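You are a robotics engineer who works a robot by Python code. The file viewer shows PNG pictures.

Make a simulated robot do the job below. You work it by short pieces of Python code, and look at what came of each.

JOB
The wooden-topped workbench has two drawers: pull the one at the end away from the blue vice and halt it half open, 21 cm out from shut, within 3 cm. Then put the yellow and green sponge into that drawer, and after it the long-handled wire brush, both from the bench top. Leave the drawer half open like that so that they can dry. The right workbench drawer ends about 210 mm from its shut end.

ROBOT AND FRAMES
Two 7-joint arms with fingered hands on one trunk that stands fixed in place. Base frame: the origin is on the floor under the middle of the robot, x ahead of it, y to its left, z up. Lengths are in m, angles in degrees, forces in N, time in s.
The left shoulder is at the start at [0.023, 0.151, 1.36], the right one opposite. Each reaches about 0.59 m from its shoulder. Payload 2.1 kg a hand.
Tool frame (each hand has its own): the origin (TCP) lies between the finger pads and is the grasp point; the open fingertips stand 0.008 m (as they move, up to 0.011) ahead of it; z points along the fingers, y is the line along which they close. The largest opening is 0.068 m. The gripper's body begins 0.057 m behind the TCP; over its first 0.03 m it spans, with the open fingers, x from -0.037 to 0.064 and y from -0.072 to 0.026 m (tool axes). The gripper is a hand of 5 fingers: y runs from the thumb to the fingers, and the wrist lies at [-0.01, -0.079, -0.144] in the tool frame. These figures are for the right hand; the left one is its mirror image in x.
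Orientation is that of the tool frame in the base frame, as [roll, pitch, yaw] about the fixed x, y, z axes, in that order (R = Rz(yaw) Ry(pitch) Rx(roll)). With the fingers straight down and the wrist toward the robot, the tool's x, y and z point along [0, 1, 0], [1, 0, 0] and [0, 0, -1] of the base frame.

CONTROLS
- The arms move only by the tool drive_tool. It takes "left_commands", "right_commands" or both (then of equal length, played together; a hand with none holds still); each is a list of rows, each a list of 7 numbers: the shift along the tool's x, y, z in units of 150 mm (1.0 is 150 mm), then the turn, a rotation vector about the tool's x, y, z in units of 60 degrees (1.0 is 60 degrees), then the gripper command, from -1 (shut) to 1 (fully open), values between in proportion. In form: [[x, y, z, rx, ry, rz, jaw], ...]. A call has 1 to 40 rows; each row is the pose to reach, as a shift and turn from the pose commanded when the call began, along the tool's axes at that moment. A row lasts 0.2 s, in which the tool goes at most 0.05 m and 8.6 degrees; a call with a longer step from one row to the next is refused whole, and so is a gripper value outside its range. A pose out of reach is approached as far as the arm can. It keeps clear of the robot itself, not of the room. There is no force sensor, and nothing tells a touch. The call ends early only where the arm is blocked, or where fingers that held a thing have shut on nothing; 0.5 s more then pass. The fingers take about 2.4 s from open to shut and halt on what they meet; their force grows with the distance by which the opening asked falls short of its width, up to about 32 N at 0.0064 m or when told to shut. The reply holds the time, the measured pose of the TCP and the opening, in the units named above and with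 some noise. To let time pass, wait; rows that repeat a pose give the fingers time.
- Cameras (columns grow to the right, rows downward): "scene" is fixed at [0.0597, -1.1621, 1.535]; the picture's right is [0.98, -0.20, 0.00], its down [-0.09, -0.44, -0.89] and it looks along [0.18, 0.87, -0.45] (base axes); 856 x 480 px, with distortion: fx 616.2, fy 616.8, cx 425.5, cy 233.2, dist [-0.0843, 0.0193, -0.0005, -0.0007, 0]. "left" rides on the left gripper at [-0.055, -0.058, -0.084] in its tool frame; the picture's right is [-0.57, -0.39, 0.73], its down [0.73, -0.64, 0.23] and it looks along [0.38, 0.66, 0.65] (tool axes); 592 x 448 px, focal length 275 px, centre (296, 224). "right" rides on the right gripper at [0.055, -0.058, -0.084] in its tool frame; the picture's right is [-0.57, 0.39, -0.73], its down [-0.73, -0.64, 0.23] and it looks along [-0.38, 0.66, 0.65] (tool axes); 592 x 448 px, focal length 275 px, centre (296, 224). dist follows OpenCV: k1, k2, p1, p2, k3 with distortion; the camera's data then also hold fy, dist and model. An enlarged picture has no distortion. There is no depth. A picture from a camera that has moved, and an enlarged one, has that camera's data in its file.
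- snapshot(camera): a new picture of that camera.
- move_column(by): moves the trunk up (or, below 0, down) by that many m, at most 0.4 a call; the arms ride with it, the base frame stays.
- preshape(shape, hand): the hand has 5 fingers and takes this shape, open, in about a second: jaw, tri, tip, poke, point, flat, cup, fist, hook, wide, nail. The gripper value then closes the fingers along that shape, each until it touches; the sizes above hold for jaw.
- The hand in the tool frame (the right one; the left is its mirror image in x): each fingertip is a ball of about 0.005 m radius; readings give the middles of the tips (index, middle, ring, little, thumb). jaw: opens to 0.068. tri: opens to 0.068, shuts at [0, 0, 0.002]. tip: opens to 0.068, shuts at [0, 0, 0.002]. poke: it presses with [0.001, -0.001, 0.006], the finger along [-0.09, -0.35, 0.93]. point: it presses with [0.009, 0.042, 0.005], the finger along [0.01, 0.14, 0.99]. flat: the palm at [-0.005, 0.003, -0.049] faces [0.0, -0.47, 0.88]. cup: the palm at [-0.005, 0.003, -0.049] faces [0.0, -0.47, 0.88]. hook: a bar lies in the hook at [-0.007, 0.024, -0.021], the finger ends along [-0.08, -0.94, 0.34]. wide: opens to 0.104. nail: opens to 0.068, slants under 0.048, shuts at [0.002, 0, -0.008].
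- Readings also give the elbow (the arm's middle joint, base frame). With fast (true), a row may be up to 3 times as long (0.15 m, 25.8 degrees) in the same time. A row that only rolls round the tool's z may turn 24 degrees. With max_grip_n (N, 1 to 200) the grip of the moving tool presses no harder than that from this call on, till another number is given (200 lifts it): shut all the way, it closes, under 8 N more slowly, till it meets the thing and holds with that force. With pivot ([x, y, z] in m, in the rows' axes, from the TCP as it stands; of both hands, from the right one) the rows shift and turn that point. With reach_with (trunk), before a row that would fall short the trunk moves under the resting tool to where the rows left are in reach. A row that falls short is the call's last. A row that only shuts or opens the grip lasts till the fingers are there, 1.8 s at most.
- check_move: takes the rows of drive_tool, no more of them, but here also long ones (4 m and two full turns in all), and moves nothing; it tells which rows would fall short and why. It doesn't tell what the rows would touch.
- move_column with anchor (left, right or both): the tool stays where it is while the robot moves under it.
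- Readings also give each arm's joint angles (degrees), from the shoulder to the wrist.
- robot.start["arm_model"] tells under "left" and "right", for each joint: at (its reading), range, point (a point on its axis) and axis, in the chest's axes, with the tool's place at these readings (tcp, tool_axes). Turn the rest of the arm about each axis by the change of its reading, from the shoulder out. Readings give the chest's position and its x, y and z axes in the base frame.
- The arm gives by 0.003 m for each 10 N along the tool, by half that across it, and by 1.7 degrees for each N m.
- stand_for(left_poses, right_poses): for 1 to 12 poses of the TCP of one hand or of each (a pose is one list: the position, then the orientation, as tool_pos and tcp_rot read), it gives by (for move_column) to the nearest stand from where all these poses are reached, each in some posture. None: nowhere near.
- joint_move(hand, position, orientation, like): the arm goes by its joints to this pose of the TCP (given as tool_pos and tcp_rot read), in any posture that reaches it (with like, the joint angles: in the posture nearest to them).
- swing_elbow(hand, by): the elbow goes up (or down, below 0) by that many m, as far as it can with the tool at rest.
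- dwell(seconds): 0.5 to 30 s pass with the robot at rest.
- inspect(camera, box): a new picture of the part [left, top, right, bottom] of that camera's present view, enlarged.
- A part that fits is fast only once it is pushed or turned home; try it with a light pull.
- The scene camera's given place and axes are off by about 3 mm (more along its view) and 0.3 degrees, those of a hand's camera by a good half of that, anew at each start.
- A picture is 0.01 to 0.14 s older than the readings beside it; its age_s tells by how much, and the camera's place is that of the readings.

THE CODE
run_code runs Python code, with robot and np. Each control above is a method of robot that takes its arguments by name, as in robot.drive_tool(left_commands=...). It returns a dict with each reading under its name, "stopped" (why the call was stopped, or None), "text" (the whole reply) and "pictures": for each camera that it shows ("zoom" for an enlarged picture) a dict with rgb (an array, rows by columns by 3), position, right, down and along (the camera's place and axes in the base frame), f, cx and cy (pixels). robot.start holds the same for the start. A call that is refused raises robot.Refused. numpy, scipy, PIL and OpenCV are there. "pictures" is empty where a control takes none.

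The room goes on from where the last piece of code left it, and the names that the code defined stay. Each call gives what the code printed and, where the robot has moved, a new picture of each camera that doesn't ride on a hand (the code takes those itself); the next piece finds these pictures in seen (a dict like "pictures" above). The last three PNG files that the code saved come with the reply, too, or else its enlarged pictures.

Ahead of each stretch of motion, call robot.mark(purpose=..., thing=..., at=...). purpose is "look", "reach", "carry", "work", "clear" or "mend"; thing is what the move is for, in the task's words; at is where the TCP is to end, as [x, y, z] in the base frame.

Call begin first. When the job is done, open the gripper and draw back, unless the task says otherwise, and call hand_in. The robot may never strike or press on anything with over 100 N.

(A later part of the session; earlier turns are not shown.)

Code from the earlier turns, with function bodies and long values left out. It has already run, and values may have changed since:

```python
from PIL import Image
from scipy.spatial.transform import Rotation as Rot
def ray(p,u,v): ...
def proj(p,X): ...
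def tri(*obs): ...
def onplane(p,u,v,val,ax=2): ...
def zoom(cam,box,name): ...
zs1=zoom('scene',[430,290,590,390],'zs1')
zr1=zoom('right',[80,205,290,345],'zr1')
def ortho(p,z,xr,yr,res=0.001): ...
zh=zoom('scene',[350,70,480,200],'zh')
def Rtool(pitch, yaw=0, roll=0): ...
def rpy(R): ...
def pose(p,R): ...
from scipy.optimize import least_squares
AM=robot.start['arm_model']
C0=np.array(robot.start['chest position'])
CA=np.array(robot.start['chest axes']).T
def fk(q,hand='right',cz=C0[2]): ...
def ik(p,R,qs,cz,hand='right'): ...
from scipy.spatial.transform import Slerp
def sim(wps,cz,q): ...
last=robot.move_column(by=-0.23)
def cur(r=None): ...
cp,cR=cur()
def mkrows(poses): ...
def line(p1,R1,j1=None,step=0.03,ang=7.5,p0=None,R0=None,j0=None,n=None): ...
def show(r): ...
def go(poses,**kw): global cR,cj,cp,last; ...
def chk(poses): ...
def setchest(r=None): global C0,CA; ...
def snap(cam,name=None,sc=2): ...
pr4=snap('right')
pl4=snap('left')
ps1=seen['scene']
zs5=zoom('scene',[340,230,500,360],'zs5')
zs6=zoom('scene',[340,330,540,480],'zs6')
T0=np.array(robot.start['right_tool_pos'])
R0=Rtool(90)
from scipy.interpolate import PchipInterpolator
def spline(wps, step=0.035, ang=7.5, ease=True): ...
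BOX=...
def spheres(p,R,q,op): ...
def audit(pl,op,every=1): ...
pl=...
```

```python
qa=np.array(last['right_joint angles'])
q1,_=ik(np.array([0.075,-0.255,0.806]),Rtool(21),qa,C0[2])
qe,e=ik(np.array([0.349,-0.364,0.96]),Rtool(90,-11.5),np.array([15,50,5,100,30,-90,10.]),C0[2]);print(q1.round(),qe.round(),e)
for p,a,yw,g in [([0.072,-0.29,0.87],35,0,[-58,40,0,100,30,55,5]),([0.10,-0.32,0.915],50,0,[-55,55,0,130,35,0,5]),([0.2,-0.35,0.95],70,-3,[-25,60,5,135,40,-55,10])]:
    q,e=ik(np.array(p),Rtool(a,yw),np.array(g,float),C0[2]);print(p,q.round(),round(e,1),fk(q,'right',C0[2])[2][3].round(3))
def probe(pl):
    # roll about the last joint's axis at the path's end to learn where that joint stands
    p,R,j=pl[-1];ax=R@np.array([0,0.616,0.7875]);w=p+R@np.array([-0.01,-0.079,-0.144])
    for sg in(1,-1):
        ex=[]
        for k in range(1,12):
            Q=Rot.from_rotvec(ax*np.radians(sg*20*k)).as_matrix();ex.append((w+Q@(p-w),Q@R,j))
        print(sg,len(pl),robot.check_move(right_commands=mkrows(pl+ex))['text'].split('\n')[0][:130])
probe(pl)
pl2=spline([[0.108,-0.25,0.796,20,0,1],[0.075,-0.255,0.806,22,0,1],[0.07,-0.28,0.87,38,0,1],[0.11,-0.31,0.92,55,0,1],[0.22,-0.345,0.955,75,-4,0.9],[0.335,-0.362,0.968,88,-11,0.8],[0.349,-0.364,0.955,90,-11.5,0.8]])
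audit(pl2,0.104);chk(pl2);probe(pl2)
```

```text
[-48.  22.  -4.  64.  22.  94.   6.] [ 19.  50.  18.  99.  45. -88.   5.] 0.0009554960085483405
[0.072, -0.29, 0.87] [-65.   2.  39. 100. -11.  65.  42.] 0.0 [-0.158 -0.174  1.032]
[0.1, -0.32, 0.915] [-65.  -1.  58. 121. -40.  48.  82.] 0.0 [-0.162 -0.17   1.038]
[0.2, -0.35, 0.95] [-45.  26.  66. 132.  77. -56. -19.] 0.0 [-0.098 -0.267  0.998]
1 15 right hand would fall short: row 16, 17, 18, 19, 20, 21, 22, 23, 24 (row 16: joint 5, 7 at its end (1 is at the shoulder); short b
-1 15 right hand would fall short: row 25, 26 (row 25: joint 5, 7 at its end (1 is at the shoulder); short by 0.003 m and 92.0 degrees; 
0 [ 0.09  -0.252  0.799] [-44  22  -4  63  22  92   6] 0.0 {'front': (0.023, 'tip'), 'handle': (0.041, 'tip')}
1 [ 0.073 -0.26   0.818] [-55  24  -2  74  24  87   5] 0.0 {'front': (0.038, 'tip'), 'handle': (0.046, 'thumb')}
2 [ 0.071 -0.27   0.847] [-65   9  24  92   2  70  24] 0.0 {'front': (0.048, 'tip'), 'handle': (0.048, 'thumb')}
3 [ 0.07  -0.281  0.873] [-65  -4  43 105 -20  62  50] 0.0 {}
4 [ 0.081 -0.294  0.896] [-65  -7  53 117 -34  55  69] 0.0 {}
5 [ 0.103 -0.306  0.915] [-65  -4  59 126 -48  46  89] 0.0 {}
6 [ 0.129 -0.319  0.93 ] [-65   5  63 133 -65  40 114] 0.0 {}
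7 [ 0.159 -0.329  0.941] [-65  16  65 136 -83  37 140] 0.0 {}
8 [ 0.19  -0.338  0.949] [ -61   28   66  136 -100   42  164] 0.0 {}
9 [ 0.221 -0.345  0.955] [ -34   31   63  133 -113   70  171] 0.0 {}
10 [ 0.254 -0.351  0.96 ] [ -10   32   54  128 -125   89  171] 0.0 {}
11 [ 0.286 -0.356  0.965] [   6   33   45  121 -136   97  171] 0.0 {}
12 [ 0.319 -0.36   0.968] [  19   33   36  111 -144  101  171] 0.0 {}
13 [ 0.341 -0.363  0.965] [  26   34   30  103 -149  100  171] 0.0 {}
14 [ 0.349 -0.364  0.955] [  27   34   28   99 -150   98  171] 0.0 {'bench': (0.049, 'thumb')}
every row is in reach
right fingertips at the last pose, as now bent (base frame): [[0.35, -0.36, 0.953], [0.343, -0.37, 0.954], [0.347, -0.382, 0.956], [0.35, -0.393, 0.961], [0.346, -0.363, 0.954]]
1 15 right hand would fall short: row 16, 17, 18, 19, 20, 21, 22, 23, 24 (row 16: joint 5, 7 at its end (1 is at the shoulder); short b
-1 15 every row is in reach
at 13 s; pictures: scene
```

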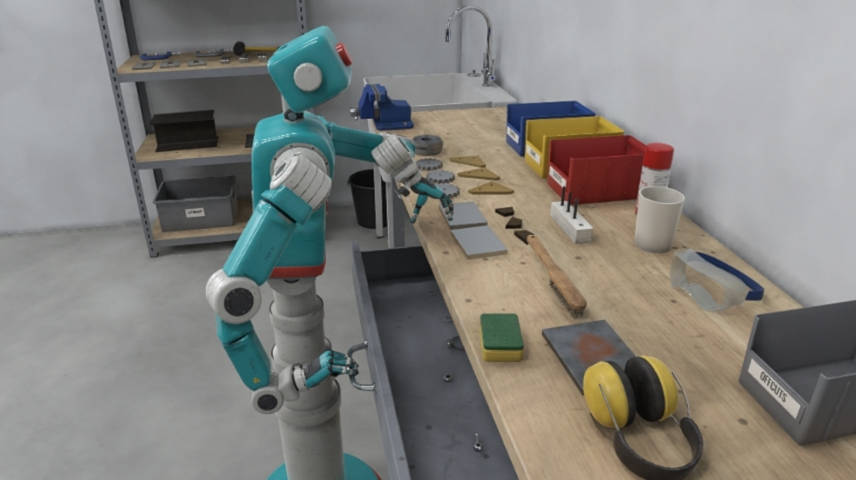

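```python
from scipy.interpolate import BSpline
def fkv(Q):
    m=AM['right'];n=len(Q);R=np.tile(np.eye(3),(n,1,1));t=np.zeros((n,3));pts=[]
    for i in range(7):
        p=np.array(m['point'][i]);a=np.array(m['axis'][i]);a=a/np.linalg.norm(a)
        pts.append(R@p+t)
        Ri=Rot.from_rotvec(np.outer(np.radians(Q[:,i]-m['at'][i]),a)).as_matrix()
        t=t+np.einsum('nij,nj->ni',R,p-Ri@p);R=R@Ri
    return (R@np.array(m['tcp'])+t)@CA.T+C0, CA@R@np.array(m['tool_axes']).T,[p@CA.T+C0 for p in pts]
SS=spheres(np.zeros(3),np.eye(3),qa,0.104)[:-3];SC=np.array([s[0] for s in SS]);SR=np.array([s[1] for s in SS])
rg=np.array(AM['right']['range'])
K=7;tt=np.linspace(0,1,40);kn=np.r_[[0]*3,np.linspace(0,1,K-2),[1]*3];B=BSpline.design_matrix(tt,kn,3).toarray()
qe,e=ik(np.array([0.345,-0.364,0.965]),Rtool(90,-11.5),np.array([25,40,25,100,35,-95,0.]),C0[2]);print(qe.round())
def traj(x): return B@np.vstack([q1,x.reshape(-1,7),qe])
def cost(x):
    Q=traj(x);p,R,pts=fkv(Q);c=p[:,None]+np.einsum('nij,kj->nki',R,SC);out=[]
    for k,(lo,hi) in BOX.items():
        lo=np.array(lo);hi=np.array(hi);dq=np.maximum(lo-c,c-hi)
        d=np.linalg.norm(np.maximum(dq,0),axis=2)+np.minimum(dq.max(2),0)-SR
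        out.append(np.maximum(0.03-d,0).ravel()*2000)
    out+= [np.diff(Q,axis=0).ravel()*0.4,np.diff(p,axis=0).ravel()*500,Rot.from_matrix(R[1:]@R[:-1].transpose(0,2,1)).as_rotvec(degrees=True).ravel()*1.5,np.maximum(rg[:,0]+8-Q,0).ravel()*3,np.maximum(Q-rg[:,1]+8,0).ravel()*3]
    return np.concatenate(out)
x0=np.array([[-55,30,5,80,25,85,5],[-55,45,20,110,30,60,5],[-40,50,30,130,35,20,5],[-10,50,35,125,40,-40,5],[15,45,30,110,38,-80,0.]]).ravel()
s=least_squares(cost,x0,max_nfev=60);Q=traj(s.x);p,R,pts=fkv(Q)
for i in range(0,40,3): print(Q[i].round().astype(int),p[i].round(3),rpy(R[i]),pts[3][i].round(2))
```

```text
[ 24.  41.  25. 101.  37. -96.  -3.]
[-48  22  -4  64  22  94   6] [ 0.075 -0.255  0.806] [111.0, 0.0, 90.0] [-0.11 -0.23  0.98]
[-56  10  20  79   7  81  19] [ 0.075 -0.272  0.834] [113.12, 1.08, 86.52] [-0.14 -0.2   1.  ]
[-58  -1  35  94  -5  70  32] [ 0.084 -0.287  0.864] [115.47, 2.4, 83.54] [-0.15 -0.16  1.01]
[-58  -8  44 108 -13  58  41] [ 0.1   -0.301  0.892] [117.6, 3.03, 79.79] [-0.15 -0.14  1.01]
[-58  -8  47 118 -14  45  46] [ 0.122 -0.315  0.917] [119.48, 4.11, 75.97] [-0.15 -0.14  1.01]
[-58  -3  46 127 -11  29  44] [ 0.15  -0.328  0.935] [121.7, 4.92, 73.08] [-0.15 -0.16  1.01]
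[-58   5  44 132  -4  13  39] [ 0.18  -0.336  0.943] [125.79, 4.76, 71.59] [-0.14 -0.19  1.01]
[-55  14  43 135   6  -4  33] [ 0.209 -0.342  0.943] [131.97, 4.29, 71.22] [-0.13 -0.22  1.01]
[-50  23  44 136  17 -20  26] [ 0.236 -0.347  0.942] [139.2, 4.03, 71.64] [-0.11 -0.25  1.  ]
[-41  31  44 134  28 -36  20] [ 0.261 -0.352  0.943] [146.92, 4.0, 72.77] [-0.08 -0.28  0.99]
[-28  36  43 130  36 -53  14] [ 0.284 -0.355  0.946] [154.82, 3.76, 74.13] [-0.04 -0.29  0.98]
[-12  40  38 124  39 -70   8] [ 0.305 -0.358  0.951] [162.95, 2.96, 75.44] [ 0.01 -0.3   0.97]
[  6  41  32 114  40 -85   3] [ 0.325 -0.361  0.958] [171.29, 1.63, 76.9] [ 0.07 -0.3   0.97]
[ 24  41  25 101  37 -96  -3] [ 0.345 -0.364  0.965] [180.0, 0.0, 78.5] [ 0.11 -0.3   0.99]
at 13 s; pictures: none, as the robot has not moved
```

```python
def resample(ps,Rs,step=0.032,ang=7.0):
    ps=np.array(ps);Rr=Rot.from_matrix(Rs)
    c=np.r_[0,np.cumsum(np.maximum(np.linalg.norm(np.diff(ps,axis=0),axis=1)/step,np.degrees((Rr[1:]*Rr[:-1].inv()).magnitude())/ang))]
    t=np.linspace(0,c[-1],int(np.ceil(c[-1]))+1)[1:];sl=Slerp(c,Rr)
    return [(np.array([np.interp(u,c,ps[:,k]) for k in range(3)]),sl(min(u,c[-1])).as_matrix()) for u in t]
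mid=resample(p,R)
pl3=[(np.array([0.096,-0.251,0.798]),Rtool(20),1.),(np.array([0.078,-0.255,0.806]),Rtool(21),1.)]+[(a,b,float(np.interp(i,[0,8,len(mid)-1],[1,1,0.75]))) for i,(a,b) in enumerate(mid)]
audit(pl3,0.104);chk(pl3);probe(pl3)
```

```text
0 [ 0.096 -0.251  0.798] [-43  22  -5  62  22  92   6] 0.0 {'front': (0.018, 'tip'), 'handle': (0.038, 'mcp')}
1 [ 0.078 -0.255  0.806] [-48  22  -4  65  22  93   6] 0.0 {'front': (0.035, 'tip'), 'handle': (0.047, 'thumb')}
2 [ 0.075 -0.271  0.832] [-58  24   1  78  26  86   4] 0.0 {'front': (0.044, 'tip'), 'handle': (0.037, 'thumb')}
3 [ 0.082 -0.285  0.858] [-65  16  16  91  19  75  10] 0.0 {'handle': (0.031, 'thumb')}
4 [ 0.094 -0.296  0.884] [-65   3  31 104   5  61  25] 0.0 {'handle': (0.032, 'thumb')}
5 [ 0.111 -0.308  0.906] [-65  -1  37 114   2  50  29] 0.0 {'front': (0.049, 'thumb'), 'handle': (0.045, 'thumb')}
6 [ 0.132 -0.321  0.925] [-65   0  40 122   4  38  29] 0.0 {'front': (0.034, 'thumb')}
7 [ 0.158 -0.331  0.938] [-62   2  42 128   5  25  30] 0.0 {'front': (0.029, 'thumb')}
8 [ 0.187 -0.337  0.943] [-58   8  43 133   6   9  30] 0.0 {'front': (0.035, 'thumb')}
9 [ 0.215 -0.343  0.943] [-55  16  43 136   8  -8  32] 0.0 {'front': (0.043, 'thumb')}
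10 [ 0.24  -0.348  0.942] [-51  27  43 136  11 -21  34] 0.0 {}
11 [ 0.261 -0.352  0.943] [-49  38  44 134  17 -33  37] 0.0 {}
12 [ 0.281 -0.355  0.946] [-48  49  45 131  25 -41  39] 0.0 {}
13 [ 0.298 -0.357  0.949] [-47  60  46 126  35 -46  39] 0.0 {}
14 [ 0.315 -0.359  0.954] [-46  70  47 119  46 -50  38] 0.0 {}
15 [ 0.33  -0.361  0.96 ] [-45  80  46 111  59 -52  34] 0.0 {}
16 [ 0.345 -0.364  0.965] [-45  90  45 101  72 -52  28] 0.0 {}
every row is in reach
right fingertips at the last pose, as now bent (base frame): [[0.346, -0.36, 0.963], [0.339, -0.37, 0.964], [0.343, -0.382, 0.966], [0.346, -0.393, 0.971], [0.342, -0.363, 0.964]]
1 17 every row is in reach
-1 17 every row is in reach
at 13 s; pictures: scene
```

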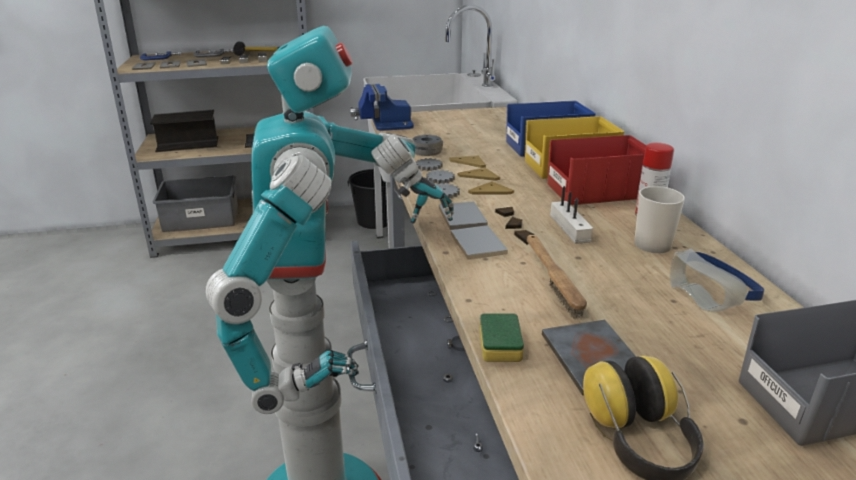

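```python
robot.mark(purpose='clear',thing='right workbench drawer handle',at=[0.108,-0.25,0.796])
last=robot.preshape(shape='wide',hand='right');show(last);cj=1.0
pr5=snap('right')
```

```text
{'stopped': None, 'time': 14.3, 'left_tool_pos': [0.2976, -0.0349, 0.9835], 'right_tool_pos': [0.1062, -0.2484, 0.7977], 'right_tcp_rot': [110.2, 0.0, 90.2], 'right_opening': 0.0985, 'right_shape': 'wide', 'right_fingertips': [[0.0045, 0.0538, -0.0089], [-0.0069, 0.0528, -0.006], [-0.0184, 0.0552, -0.0104], [-0.032, 0.0468, -0.0198], [-0.0008, -0.0521, -0.0063]], 'right_joint angles': [-42.7, 21.9, -4.7, 64.2, 21.6, 89.5, 5.4], 'right_elbow': [-0.0955, -0.2289, 0.972], 'chest position': [0.0193, -0.0009, 1.1292]}
at 14 s; pictures: scene, right.png
```

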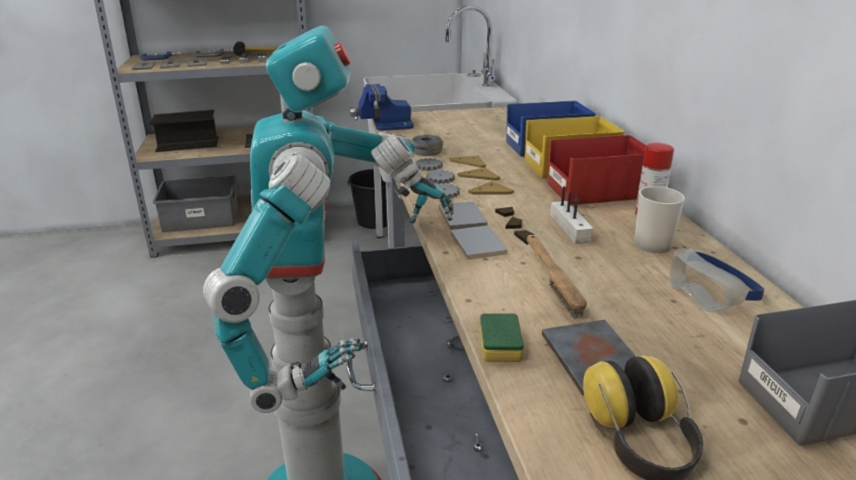

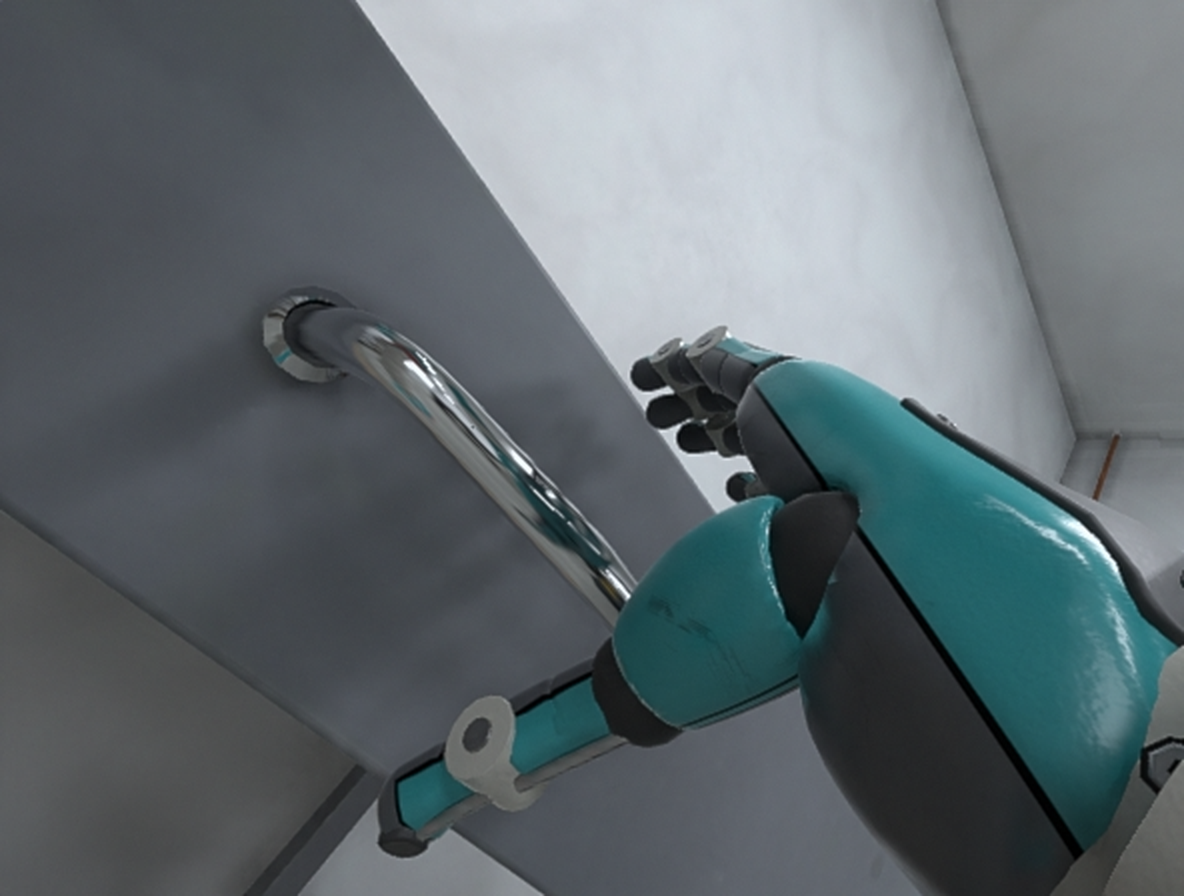

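```python
print(robot.check_move(right_commands=[[0,0,0,0,0,0,1]])['text'])
robot.mark(purpose='reach',thing='yellow and green sponge',at=[0.349,-0.364,0.911])
go(pl3)
pr6=snap('right')
zs7=zoom('scene',[430,250,590,390],'zs7')
```

```text
every row is in reach
right fingertips at the last pose, as now bent (base frame): [[0.117, -0.246, 0.85], [0.119, -0.257, 0.849], [0.116, -0.268, 0.851], [0.104, -0.282, 0.847], [0.082, -0.25, 0.75]]
{'stopped': None, 'time': 19.0, 'left_tool_pos': [0.2976, -0.0351, 0.9837], 'right_tool_pos': [0.3451, -0.3644, 0.9634], 'right_tcp_rot': [-179.6, 0.2, 78.6], 'right_opening': 0.0915, 'right_shape': 'wide', 'right_fingertips': [[0.0037, 0.0494, -0.0056], [-0.007, 0.0506, -0.0052], [-0.0174, 0.0507, -0.0074], [-0.0287, 0.0476, -0.02], [0.0006, -0.051, -0.0046]], 'right_joint angles': [-38.2, 89.2, 38.0, 101.7, 71.3, -52.4, 29.0], 'right_elbow': [0.0586, -0.3671, 1.1283], "right joints allow a turn about the tool's z of": [140.0, -80.0], 'chest position': [0.0208, -0.0016, 1.1295]}
cmd [ 0.345 -0.364  0.965] [180.0, 0.0, 78.5] err [ 0.0001 -0.0004 -0.0016]
zs7 (479, 856, 3) {'f': 2082.2, 'cx': 139.0, 'cy': -56.9}
at 19 s; pictures: scene, right.png, zs7.png
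```

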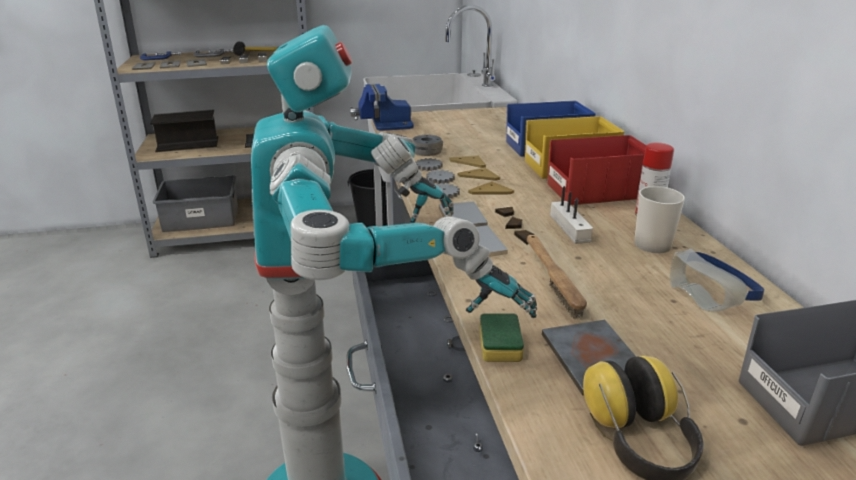

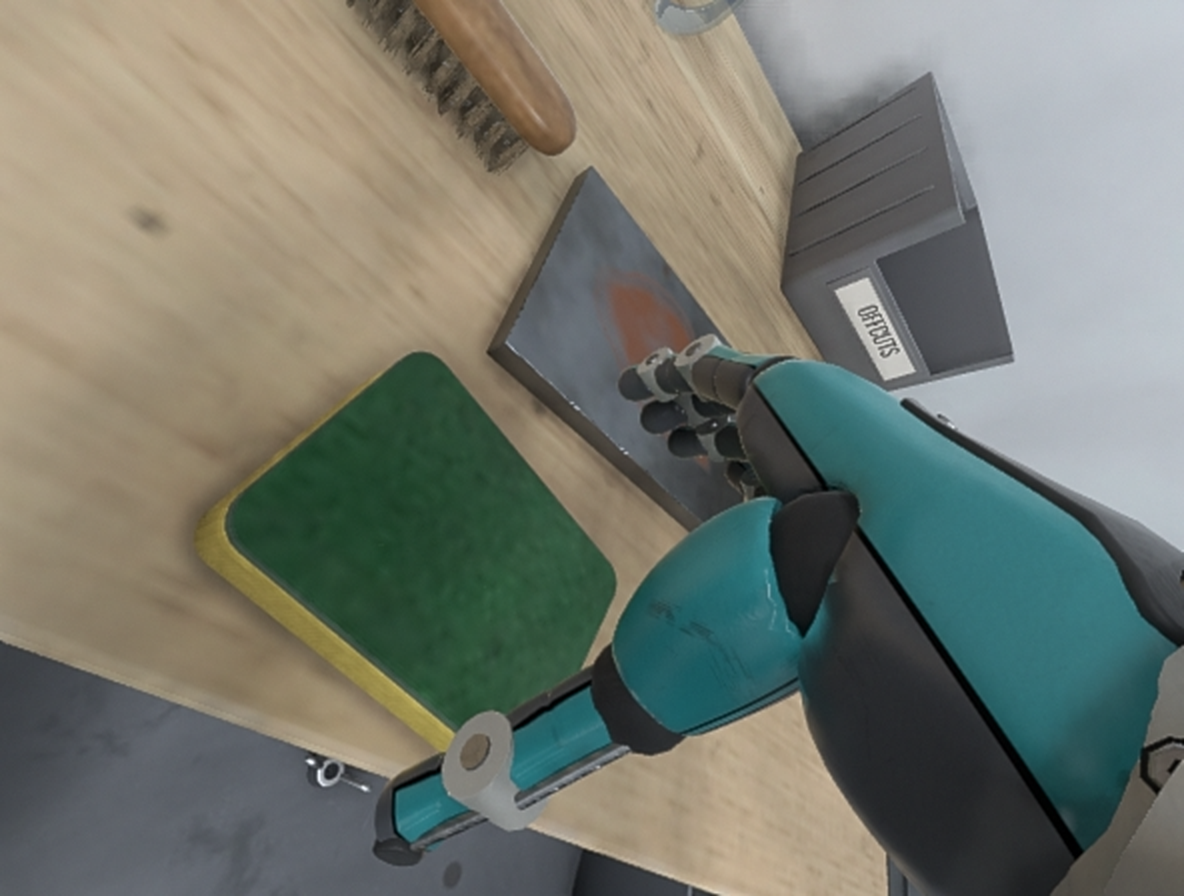

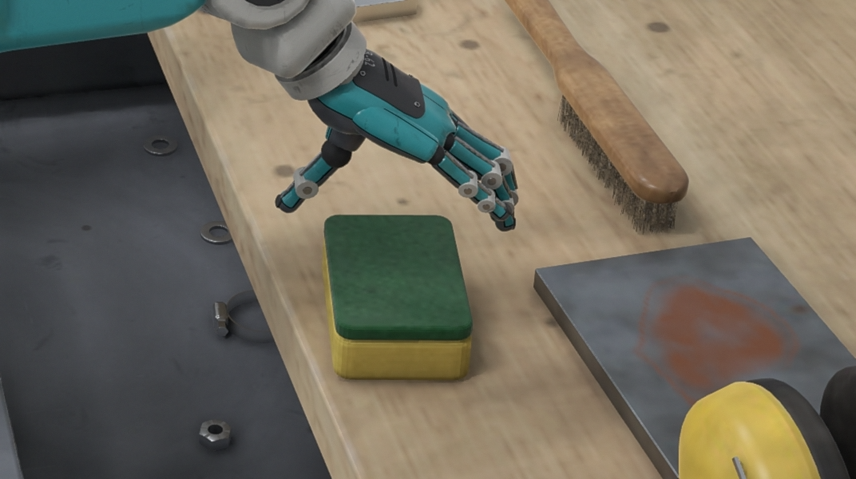

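```python
E=[onplane(pr6,u/2,v/2,0.927) for u,v in [(260,572),(440,718),(450,372),(600,550),(250,487),(385,368)]]
print(E)
Rs=Rtool(90,-11.5);c=np.array([0.349,-0.366,0.927])
loc=np.array([Rs.T@(e-c) for e in E]).round(4);print(loc)
off=(loc[:2,1].mean()+loc[2:4,1].mean())/2;print('off',off)
print('wingnut',tri((zs6,547,364),(pr6,331/2,771/2)))
Image.fromarray(ortho(pr6,0.747,(0.12,0.34),(-0.68,-0.28),0.0005)).save('o1.png')
if abs(off)<0.004:
    g=c+Rs[:,1]*off+Rs[:,0]*0.003;g[2]=0.915
    robot.mark(purpose='reach',thing='yellow and green sponge',at=g.round(4).tolist())
    pl=[(np.r_[g[:2],z],Rs,j) for z,j in[(0.948,0.72),(0.931,0.66),(0.920,0.6),(0.915,0.55),(0.915,-1)]]
    go(pl,max_grip_n=10)
    pr7=snap('right');zs7=zoom('scene',[440,280,570,380],'zs7')
```

```text
[array([ 0.3226, -0.3261,  0.927 ]), array([ 0.3126, -0.3765,  0.927 ]), array([ 0.3883, -0.3375,  0.927 ]), array([ 0.3741, -0.4087,  0.927 ]), array([ 0.3353, -0.3156,  0.927 ]), array([ 0.3762, -0.3233,  0.927 ])]
[[ 0.0338 -0.0338 -0.    ]
 [-0.0175 -0.0336 -0.    ]
 [ 0.0358  0.0328  0.    ]
 [-0.0368  0.0331  0.    ]
 [ 0.0467 -0.0235 -0.    ]
 [ 0.0473  0.0181  0.    ]]
off -0.00037499999999999686
wingnut (array([ 0.2955, -0.4437,  0.753 ]), [0.0012, 0.0012])
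{'stopped': None, 'time': 24.7, 'left_tool_pos': [0.2975, -0.0351, 0.9837], 'right_tool_pos': [0.3486, -0.3618, 0.9144], 'right_tcp_rot': [-179.5, 0.2, 78.6], 'right_opening': 0.0256, 'right_shape': 'wide', 'right_fingertips': [[0.0007, 0.0013, 0.0021], [-0.008, -0.0019, 0.0025], [-0.0182, -0.0011, 0.0015], [-0.0288, 0.0003, -0.0068], [0.0046, -0.0381, 0.0008]], 'right_joint angles': [-47.0, 96.1, 30.3, 97.6, 67.7, -36.4, 37.7], 'right_elbow': [0.0815, -0.368, 1.1314], "right joints allow a turn about the tool's z of": [110.0, -10.0], 'chest position': [0.0203, -0.0013, 1.1295]}
cmd [ 0.3492 -0.363   0.915 ] [180.0, 0.0, 78.5] err [-0.0006  0.0012 -0.0006]
zs7 (479, 856, 3) {'f': 2912.2, 'cx': 48.6, 'cy': -221.3}
at 25 s; pictures: scene, o1.png, right.png, zs7.png
```

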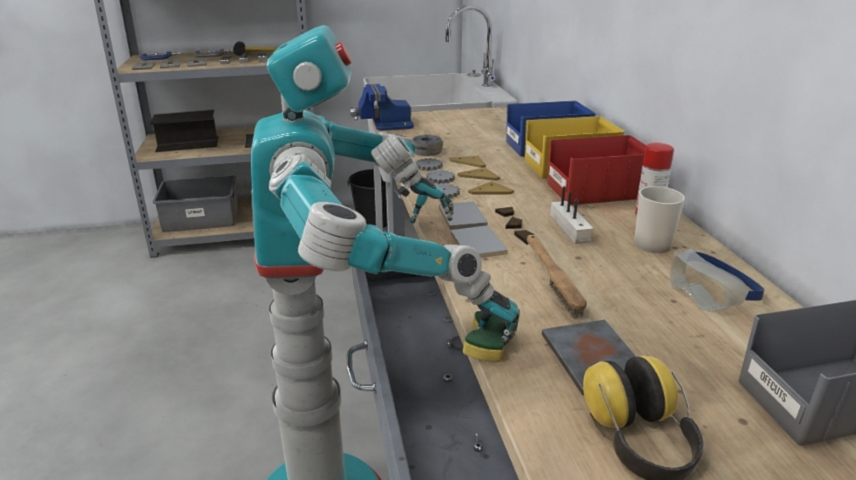

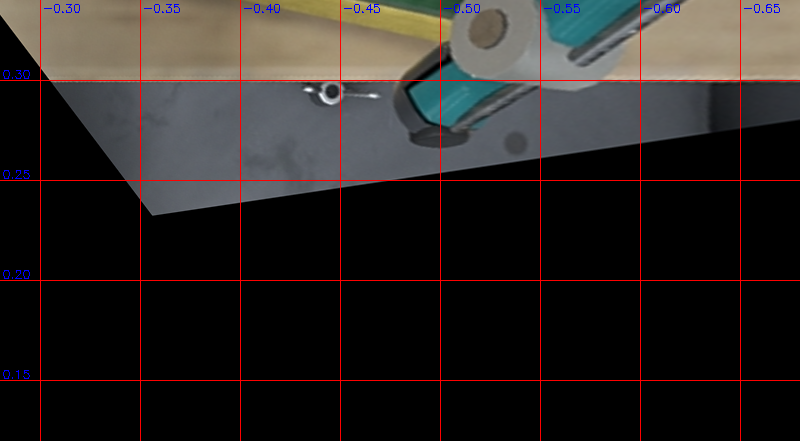

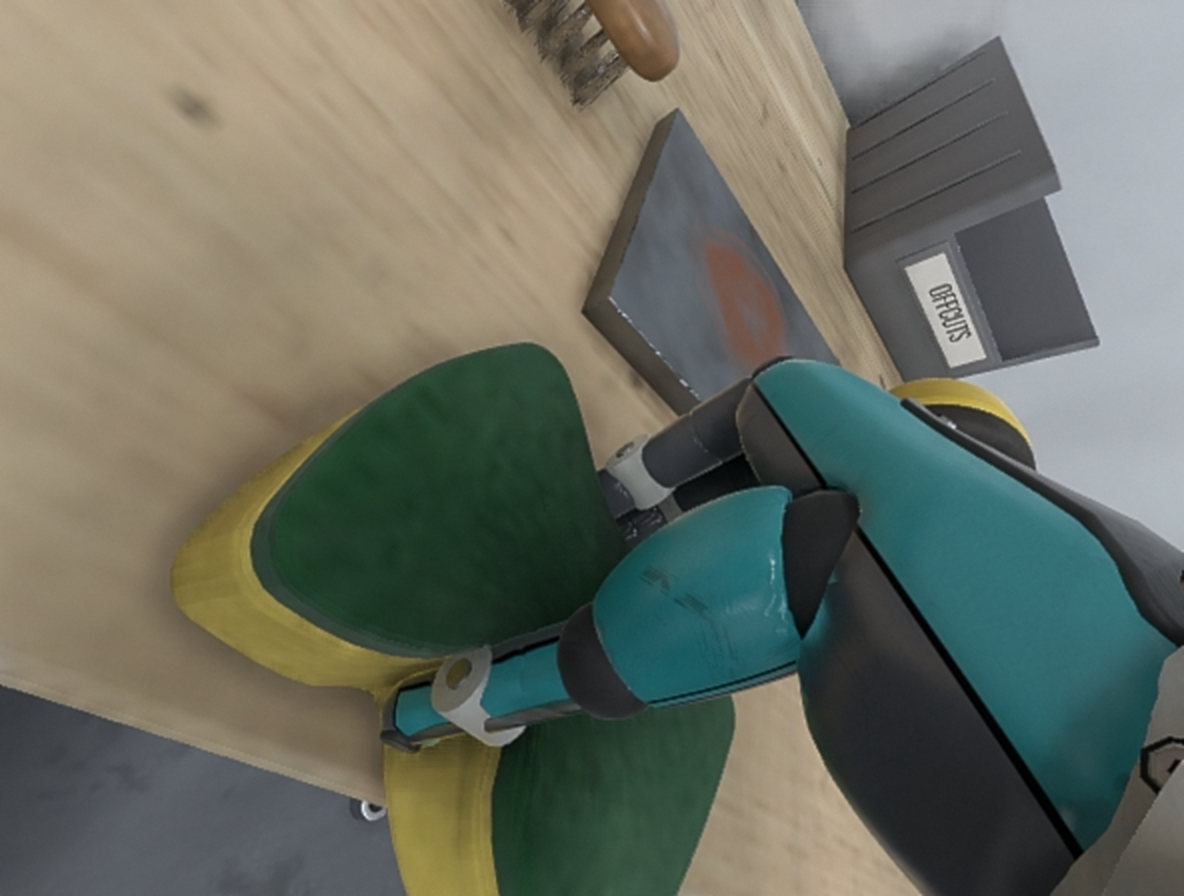

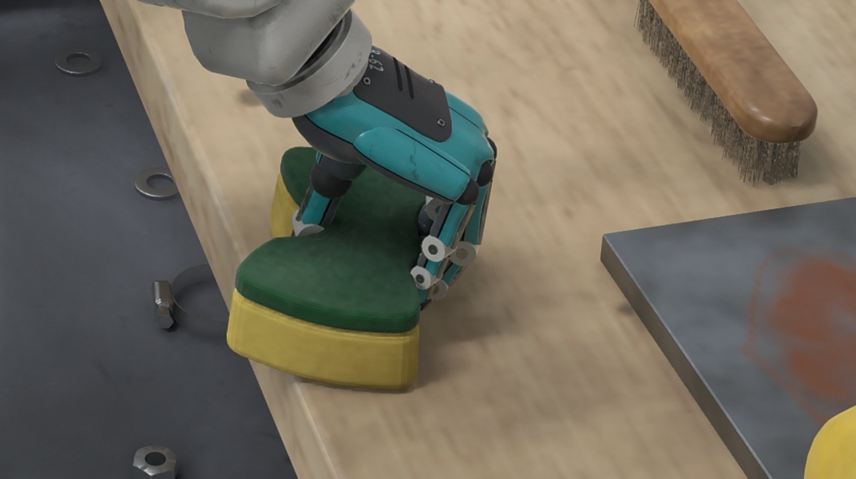

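```python
T,Rc=cur()
for uv,z in [((237,275),0.929),((418,310),0.929),((412,390),0.897),((228,345),0.90),((282,160),0.929)]:
    print((Rc.T@(onplane(zs7,*uv,z)-T)).round(3))
setchest()
pl=spline([[cp[0],cp[1],0.915,90,-11.5,-1],[0.342,-0.362,0.938,90,-10,-1],[0.305,-0.36,0.947,90,-6,-1],[0.268,-0.36,0.932,90,-1.5,-1],[0.258,-0.36,0.88,90,0,-1],[0.262,-0.36,0.80,90,0,-1],[0.264,-0.36,0.768,90,0,-1]],step=0.028)
audit(pl,0.026);chk(pl)
```

```text
[-0.028 -0.058 -0.014]
[-0.048  0.002 -0.014]
[-0.05   0.001  0.018]
[-0.029 -0.06   0.015]
[ 0.041 -0.038 -0.014]
0 [ 0.347 -0.363  0.929] [-44  94  32  98  71 -39  33] 0.0 {'bench': (0.023, 'thumb')}
1 [ 0.331 -0.361  0.943] [-41  86  38 103  70 -49  25] 0.0 {'bench': (0.037, 'thumb')}
2 [ 0.306 -0.36   0.947] [-42  76  46 109  70 -56  18] 0.0 {'bench': (0.041, 'tip')}
3 [ 0.281 -0.36   0.941] [-45  68  50 113  71 -58  10] 0.0 {'bench': (0.035, 'tip')}
4 [ 0.264 -0.36   0.923] [-47  63  50 114  71 -56   4] 0.0 {'bench': (0.022, 'tip')}
5 [ 0.259 -0.36   0.898] [-47  61  45 112  69 -51   2] 0.0 {'bench': (0.016, 'tip')}
6 [ 0.258 -0.36   0.872] [-45  61  37 109  67 -45   1] 0.0 {'bench': (0.011, 'pip')}
7 [ 0.259 -0.36   0.847] [-41  62  29 105  65 -40   0] 0.0 {'bench': (0.009, 'mcp')}
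8 [ 0.261 -0.36   0.821] [-35  61  19 100  64 -36  -1] 0.0 {'front': (0.047, 'cam'), 'bench': (0.007, 'mcp')}
9 [ 0.262 -0.36   0.796] [-27  58  11  94  63 -33  -5] 0.0 {'front': (0.031, 'cam'), 'bench': (0.01, 'mcp')}
10 [ 0.263 -0.36   0.778] [-23  56   6  89  64 -31  -9] 0.0 {'front': (0.021, 'hous'), 'bench': (0.024, 'mcp')}
11 [ 0.264 -0.36   0.768] [-20  55   4  86  65 -30 -11] 0.0 {'front': (0.017, 'hous'), 'bench': (0.033, 'mcp')}
every row is in reach
right fingertips at the last pose, as now bent (base frame): [[0.263, -0.359, 0.766], [0.26, -0.368, 0.765], [0.262, -0.378, 0.767], [0.263, -0.389, 0.775], [0.225, -0.356, 0.767]]
at 25 s; pictures: scene
```

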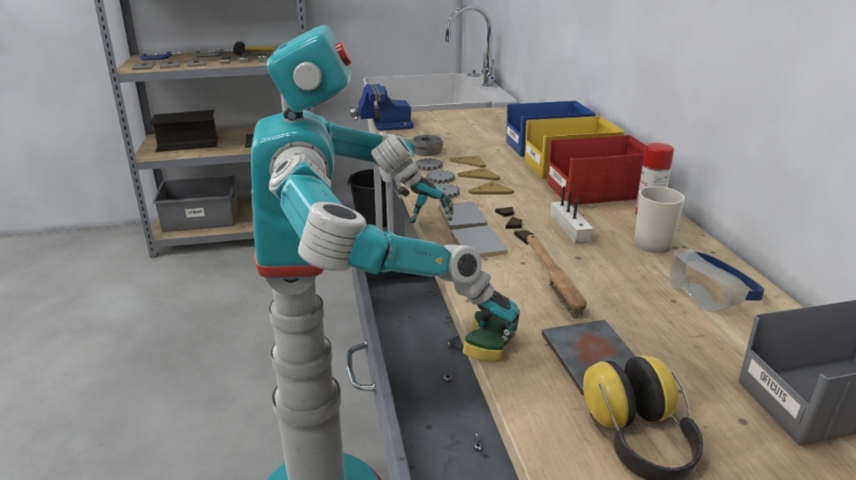

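```python
pl=spline([[cp[0],cp[1],0.915,90,-11.5,-1],[0.342,-0.362,0.938,90,-10,-1],[0.303,-0.36,0.948,90,-6,-1],[0.262,-0.36,0.932,90,-1.5,-1],[0.247,-0.36,0.88,90,0,-1],[0.25,-0.36,0.805,90,0,-1],[0.263,-0.36,0.765,90,0,-1]],step=0.028)
audit(pl,0.026)
robot.mark(purpose='carry',thing='yellow and green sponge',at=[0.263,-0.36,0.765])
go(pl)
pr8=snap('right');zs8=zoom('scene',[340,320,540,480],'zs8')
```

```text
0 [ 0.347 -0.362  0.929] [-44  94  32  98  71 -40  33] 0.0 {'bench': (0.023, 'thumb')}
1 [ 0.329 -0.361  0.944] [-41  85  39 103  70 -49  25] 0.0 {'bench': (0.038, 'thumb')}
2 [ 0.303 -0.36   0.948] [-42  75  47 109  70 -56  17] 0.0 {'bench': (0.042, 'tip')}
3 [ 0.277 -0.36   0.942] [-45  67  52 114  70 -59   9] 0.0 {'bench': (0.036, 'tip')}
4 [ 0.257 -0.36   0.924] [-48  61  52 116  71 -57   3] 0.0 {'bench': (0.028, 'tip')}
5 [ 0.249 -0.36   0.899] [-48  58  47 114  69 -52   0] 0.0 {'bench': (0.026, 'tip')}
6 [ 0.247 -0.36   0.872] [-47  58  40 111  67 -47  -1] 0.0 {'bench': (0.022, 'pip')}
7 [ 0.248 -0.36   0.846] [-43  58  32 107  65 -41  -2] 0.0 {'bench': (0.02, 'mcp')}
8 [ 0.249 -0.36   0.819] [-37  57  23 101  63 -37  -4] 0.0 {'front': (0.039, 'cam'), 'bench': (0.019, 'mcp')}
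9 [ 0.252 -0.36   0.793] [-30  55  15  95  63 -34  -8] 0.0 {'front': (0.021, 'cam'), 'bench': (0.02, 'mcp')}
10 [ 0.259 -0.36   0.775] [-23  53   9  89  64 -32 -12] 0.0 {'front': (0.015, 'hous'), 'bench': (0.029, 'mcp')}
11 [ 0.263 -0.36   0.765] [-19  52   6  85  64 -32 -14] 0.0 {'front': (0.015, 'hous'), 'bench': (0.036, 'mcp')}
{'stopped': None, 'time': 28.1, 'left_tool_pos': [0.2976, -0.0351, 0.9837], 'right_tool_pos': [0.2604, -0.36, 0.7651], 'right_tcp_rot': [-179.4, -0.1, 89.9], 'right_opening': 0.0249, 'right_shape': 'wide', 'right_fingertips': [[0.005, -0.0013, 0.0014], [-0.008, -0.0019, 0.0025], [-0.0182, -0.0011, 0.0015], [-0.0288, 0.0003, -0.0068], [0.0041, -0.038, 0.0014]], 'right_joint angles': [-21.0, 51.0, 8.1, 86.8, 62.6, -33.2, -13.7], 'right_elbow': [-0.0015, -0.3232, 0.996], "right joints allow a turn about the tool's z of": [170.0, -70.0], 'chest position': [0.0197, -0.0039, 1.13]}
cmd [ 0.263 -0.36   0.765] [180.0, 0.0, 90.0] err [-0.0026  0.      0.0001]
zs8 (479, 856, 3) {'f': 1800.1, 'cx': 384.3, 'cy': -253.9}
at 28 s; pictures: scene, right.png, zs8.png
```

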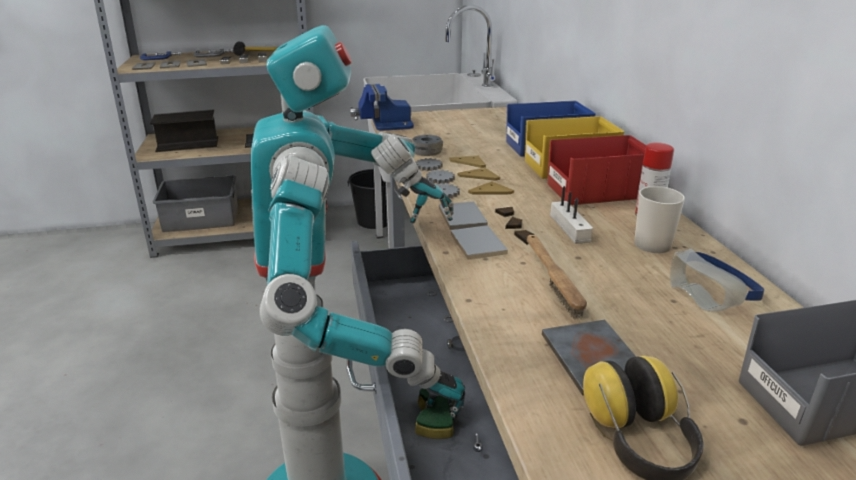

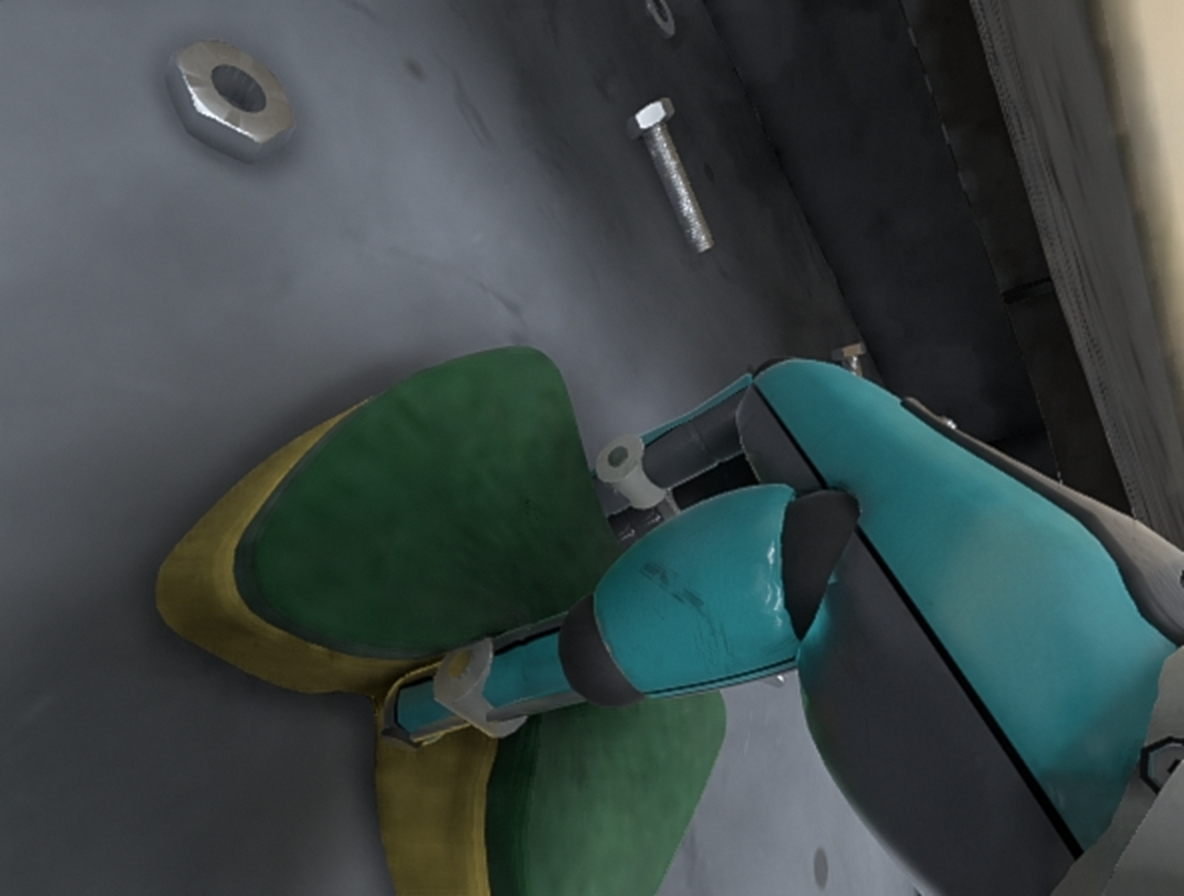

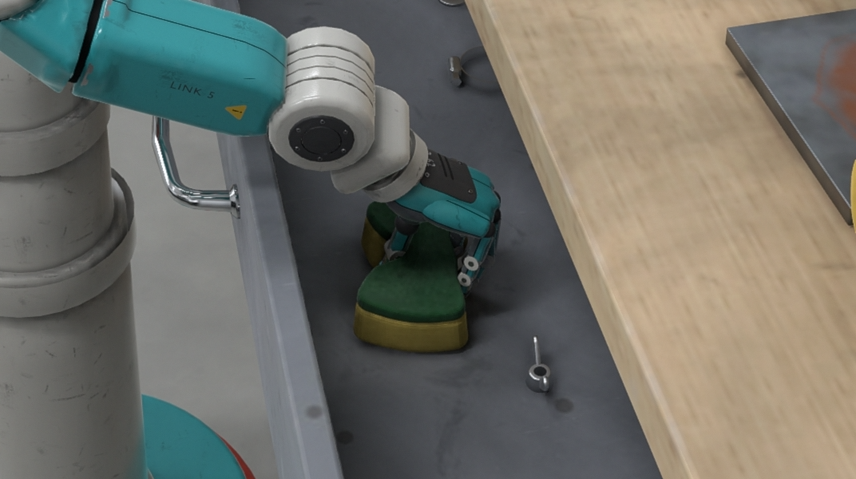

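```python
fl=tri((pr8,820/2,866/2),(zs8,563,404));print('floor spot',fl,'nut',tri((pr8,238/2,88/2),(zs6,451,146)))
if fl[0][2]>0.74:
    robot.mark(purpose='clear',thing='yellow and green sponge',at=[0.263,-0.36,0.765])
    go([(cp,cR,0.58)])
    pr9=snap('right');zs9=zoom('scene',[340,320,540,480],'zs9')
```

```text
floor spot (array([ 0.2756, -0.494 ,  0.7706]), [0.0209, 0.0209]) nut (array([ 0.2878, -0.2583,  0.7485]), [0.0009, 0.0009])
{'stopped': None, 'time': 29.5, 'left_tool_pos': [0.2976, -0.0351, 0.9837], 'right_tool_pos': [0.2605, -0.3601, 0.7649], 'right_tcp_rot': [-179.4, -0.1, 89.9], 'right_opening': 0.082, 'right_shape': 'wide', 'right_fingertips': [[0.0036, 0.0464, -0.0023], [-0.0071, 0.0458, -0.0017], [-0.018, 0.0458, -0.0036], [-0.0282, 0.0424, -0.0161], [-0.0001, -0.0464, -0.0033]], 'right_joint angles': [-21.0, 51.0, 8.1, 86.8, 62.7, -33.1, -13.8], 'right_elbow': [-0.0015, -0.3232, 0.996], "right joints allow a turn about the tool's z of": [170.0, -70.0], 'chest position': [0.0199, -0.0041, 1.13]}
cmd [ 0.263 -0.36   0.765] [180.0, 0.0, 90.0] err [-0.0025 -0.0001 -0.0001]
zs9 (479, 856, 3) {'f': 1800.1, 'cx': 384.3, 'cy': -253.9}
at 29 s; pictures: scene, right.png, zs9.png
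```

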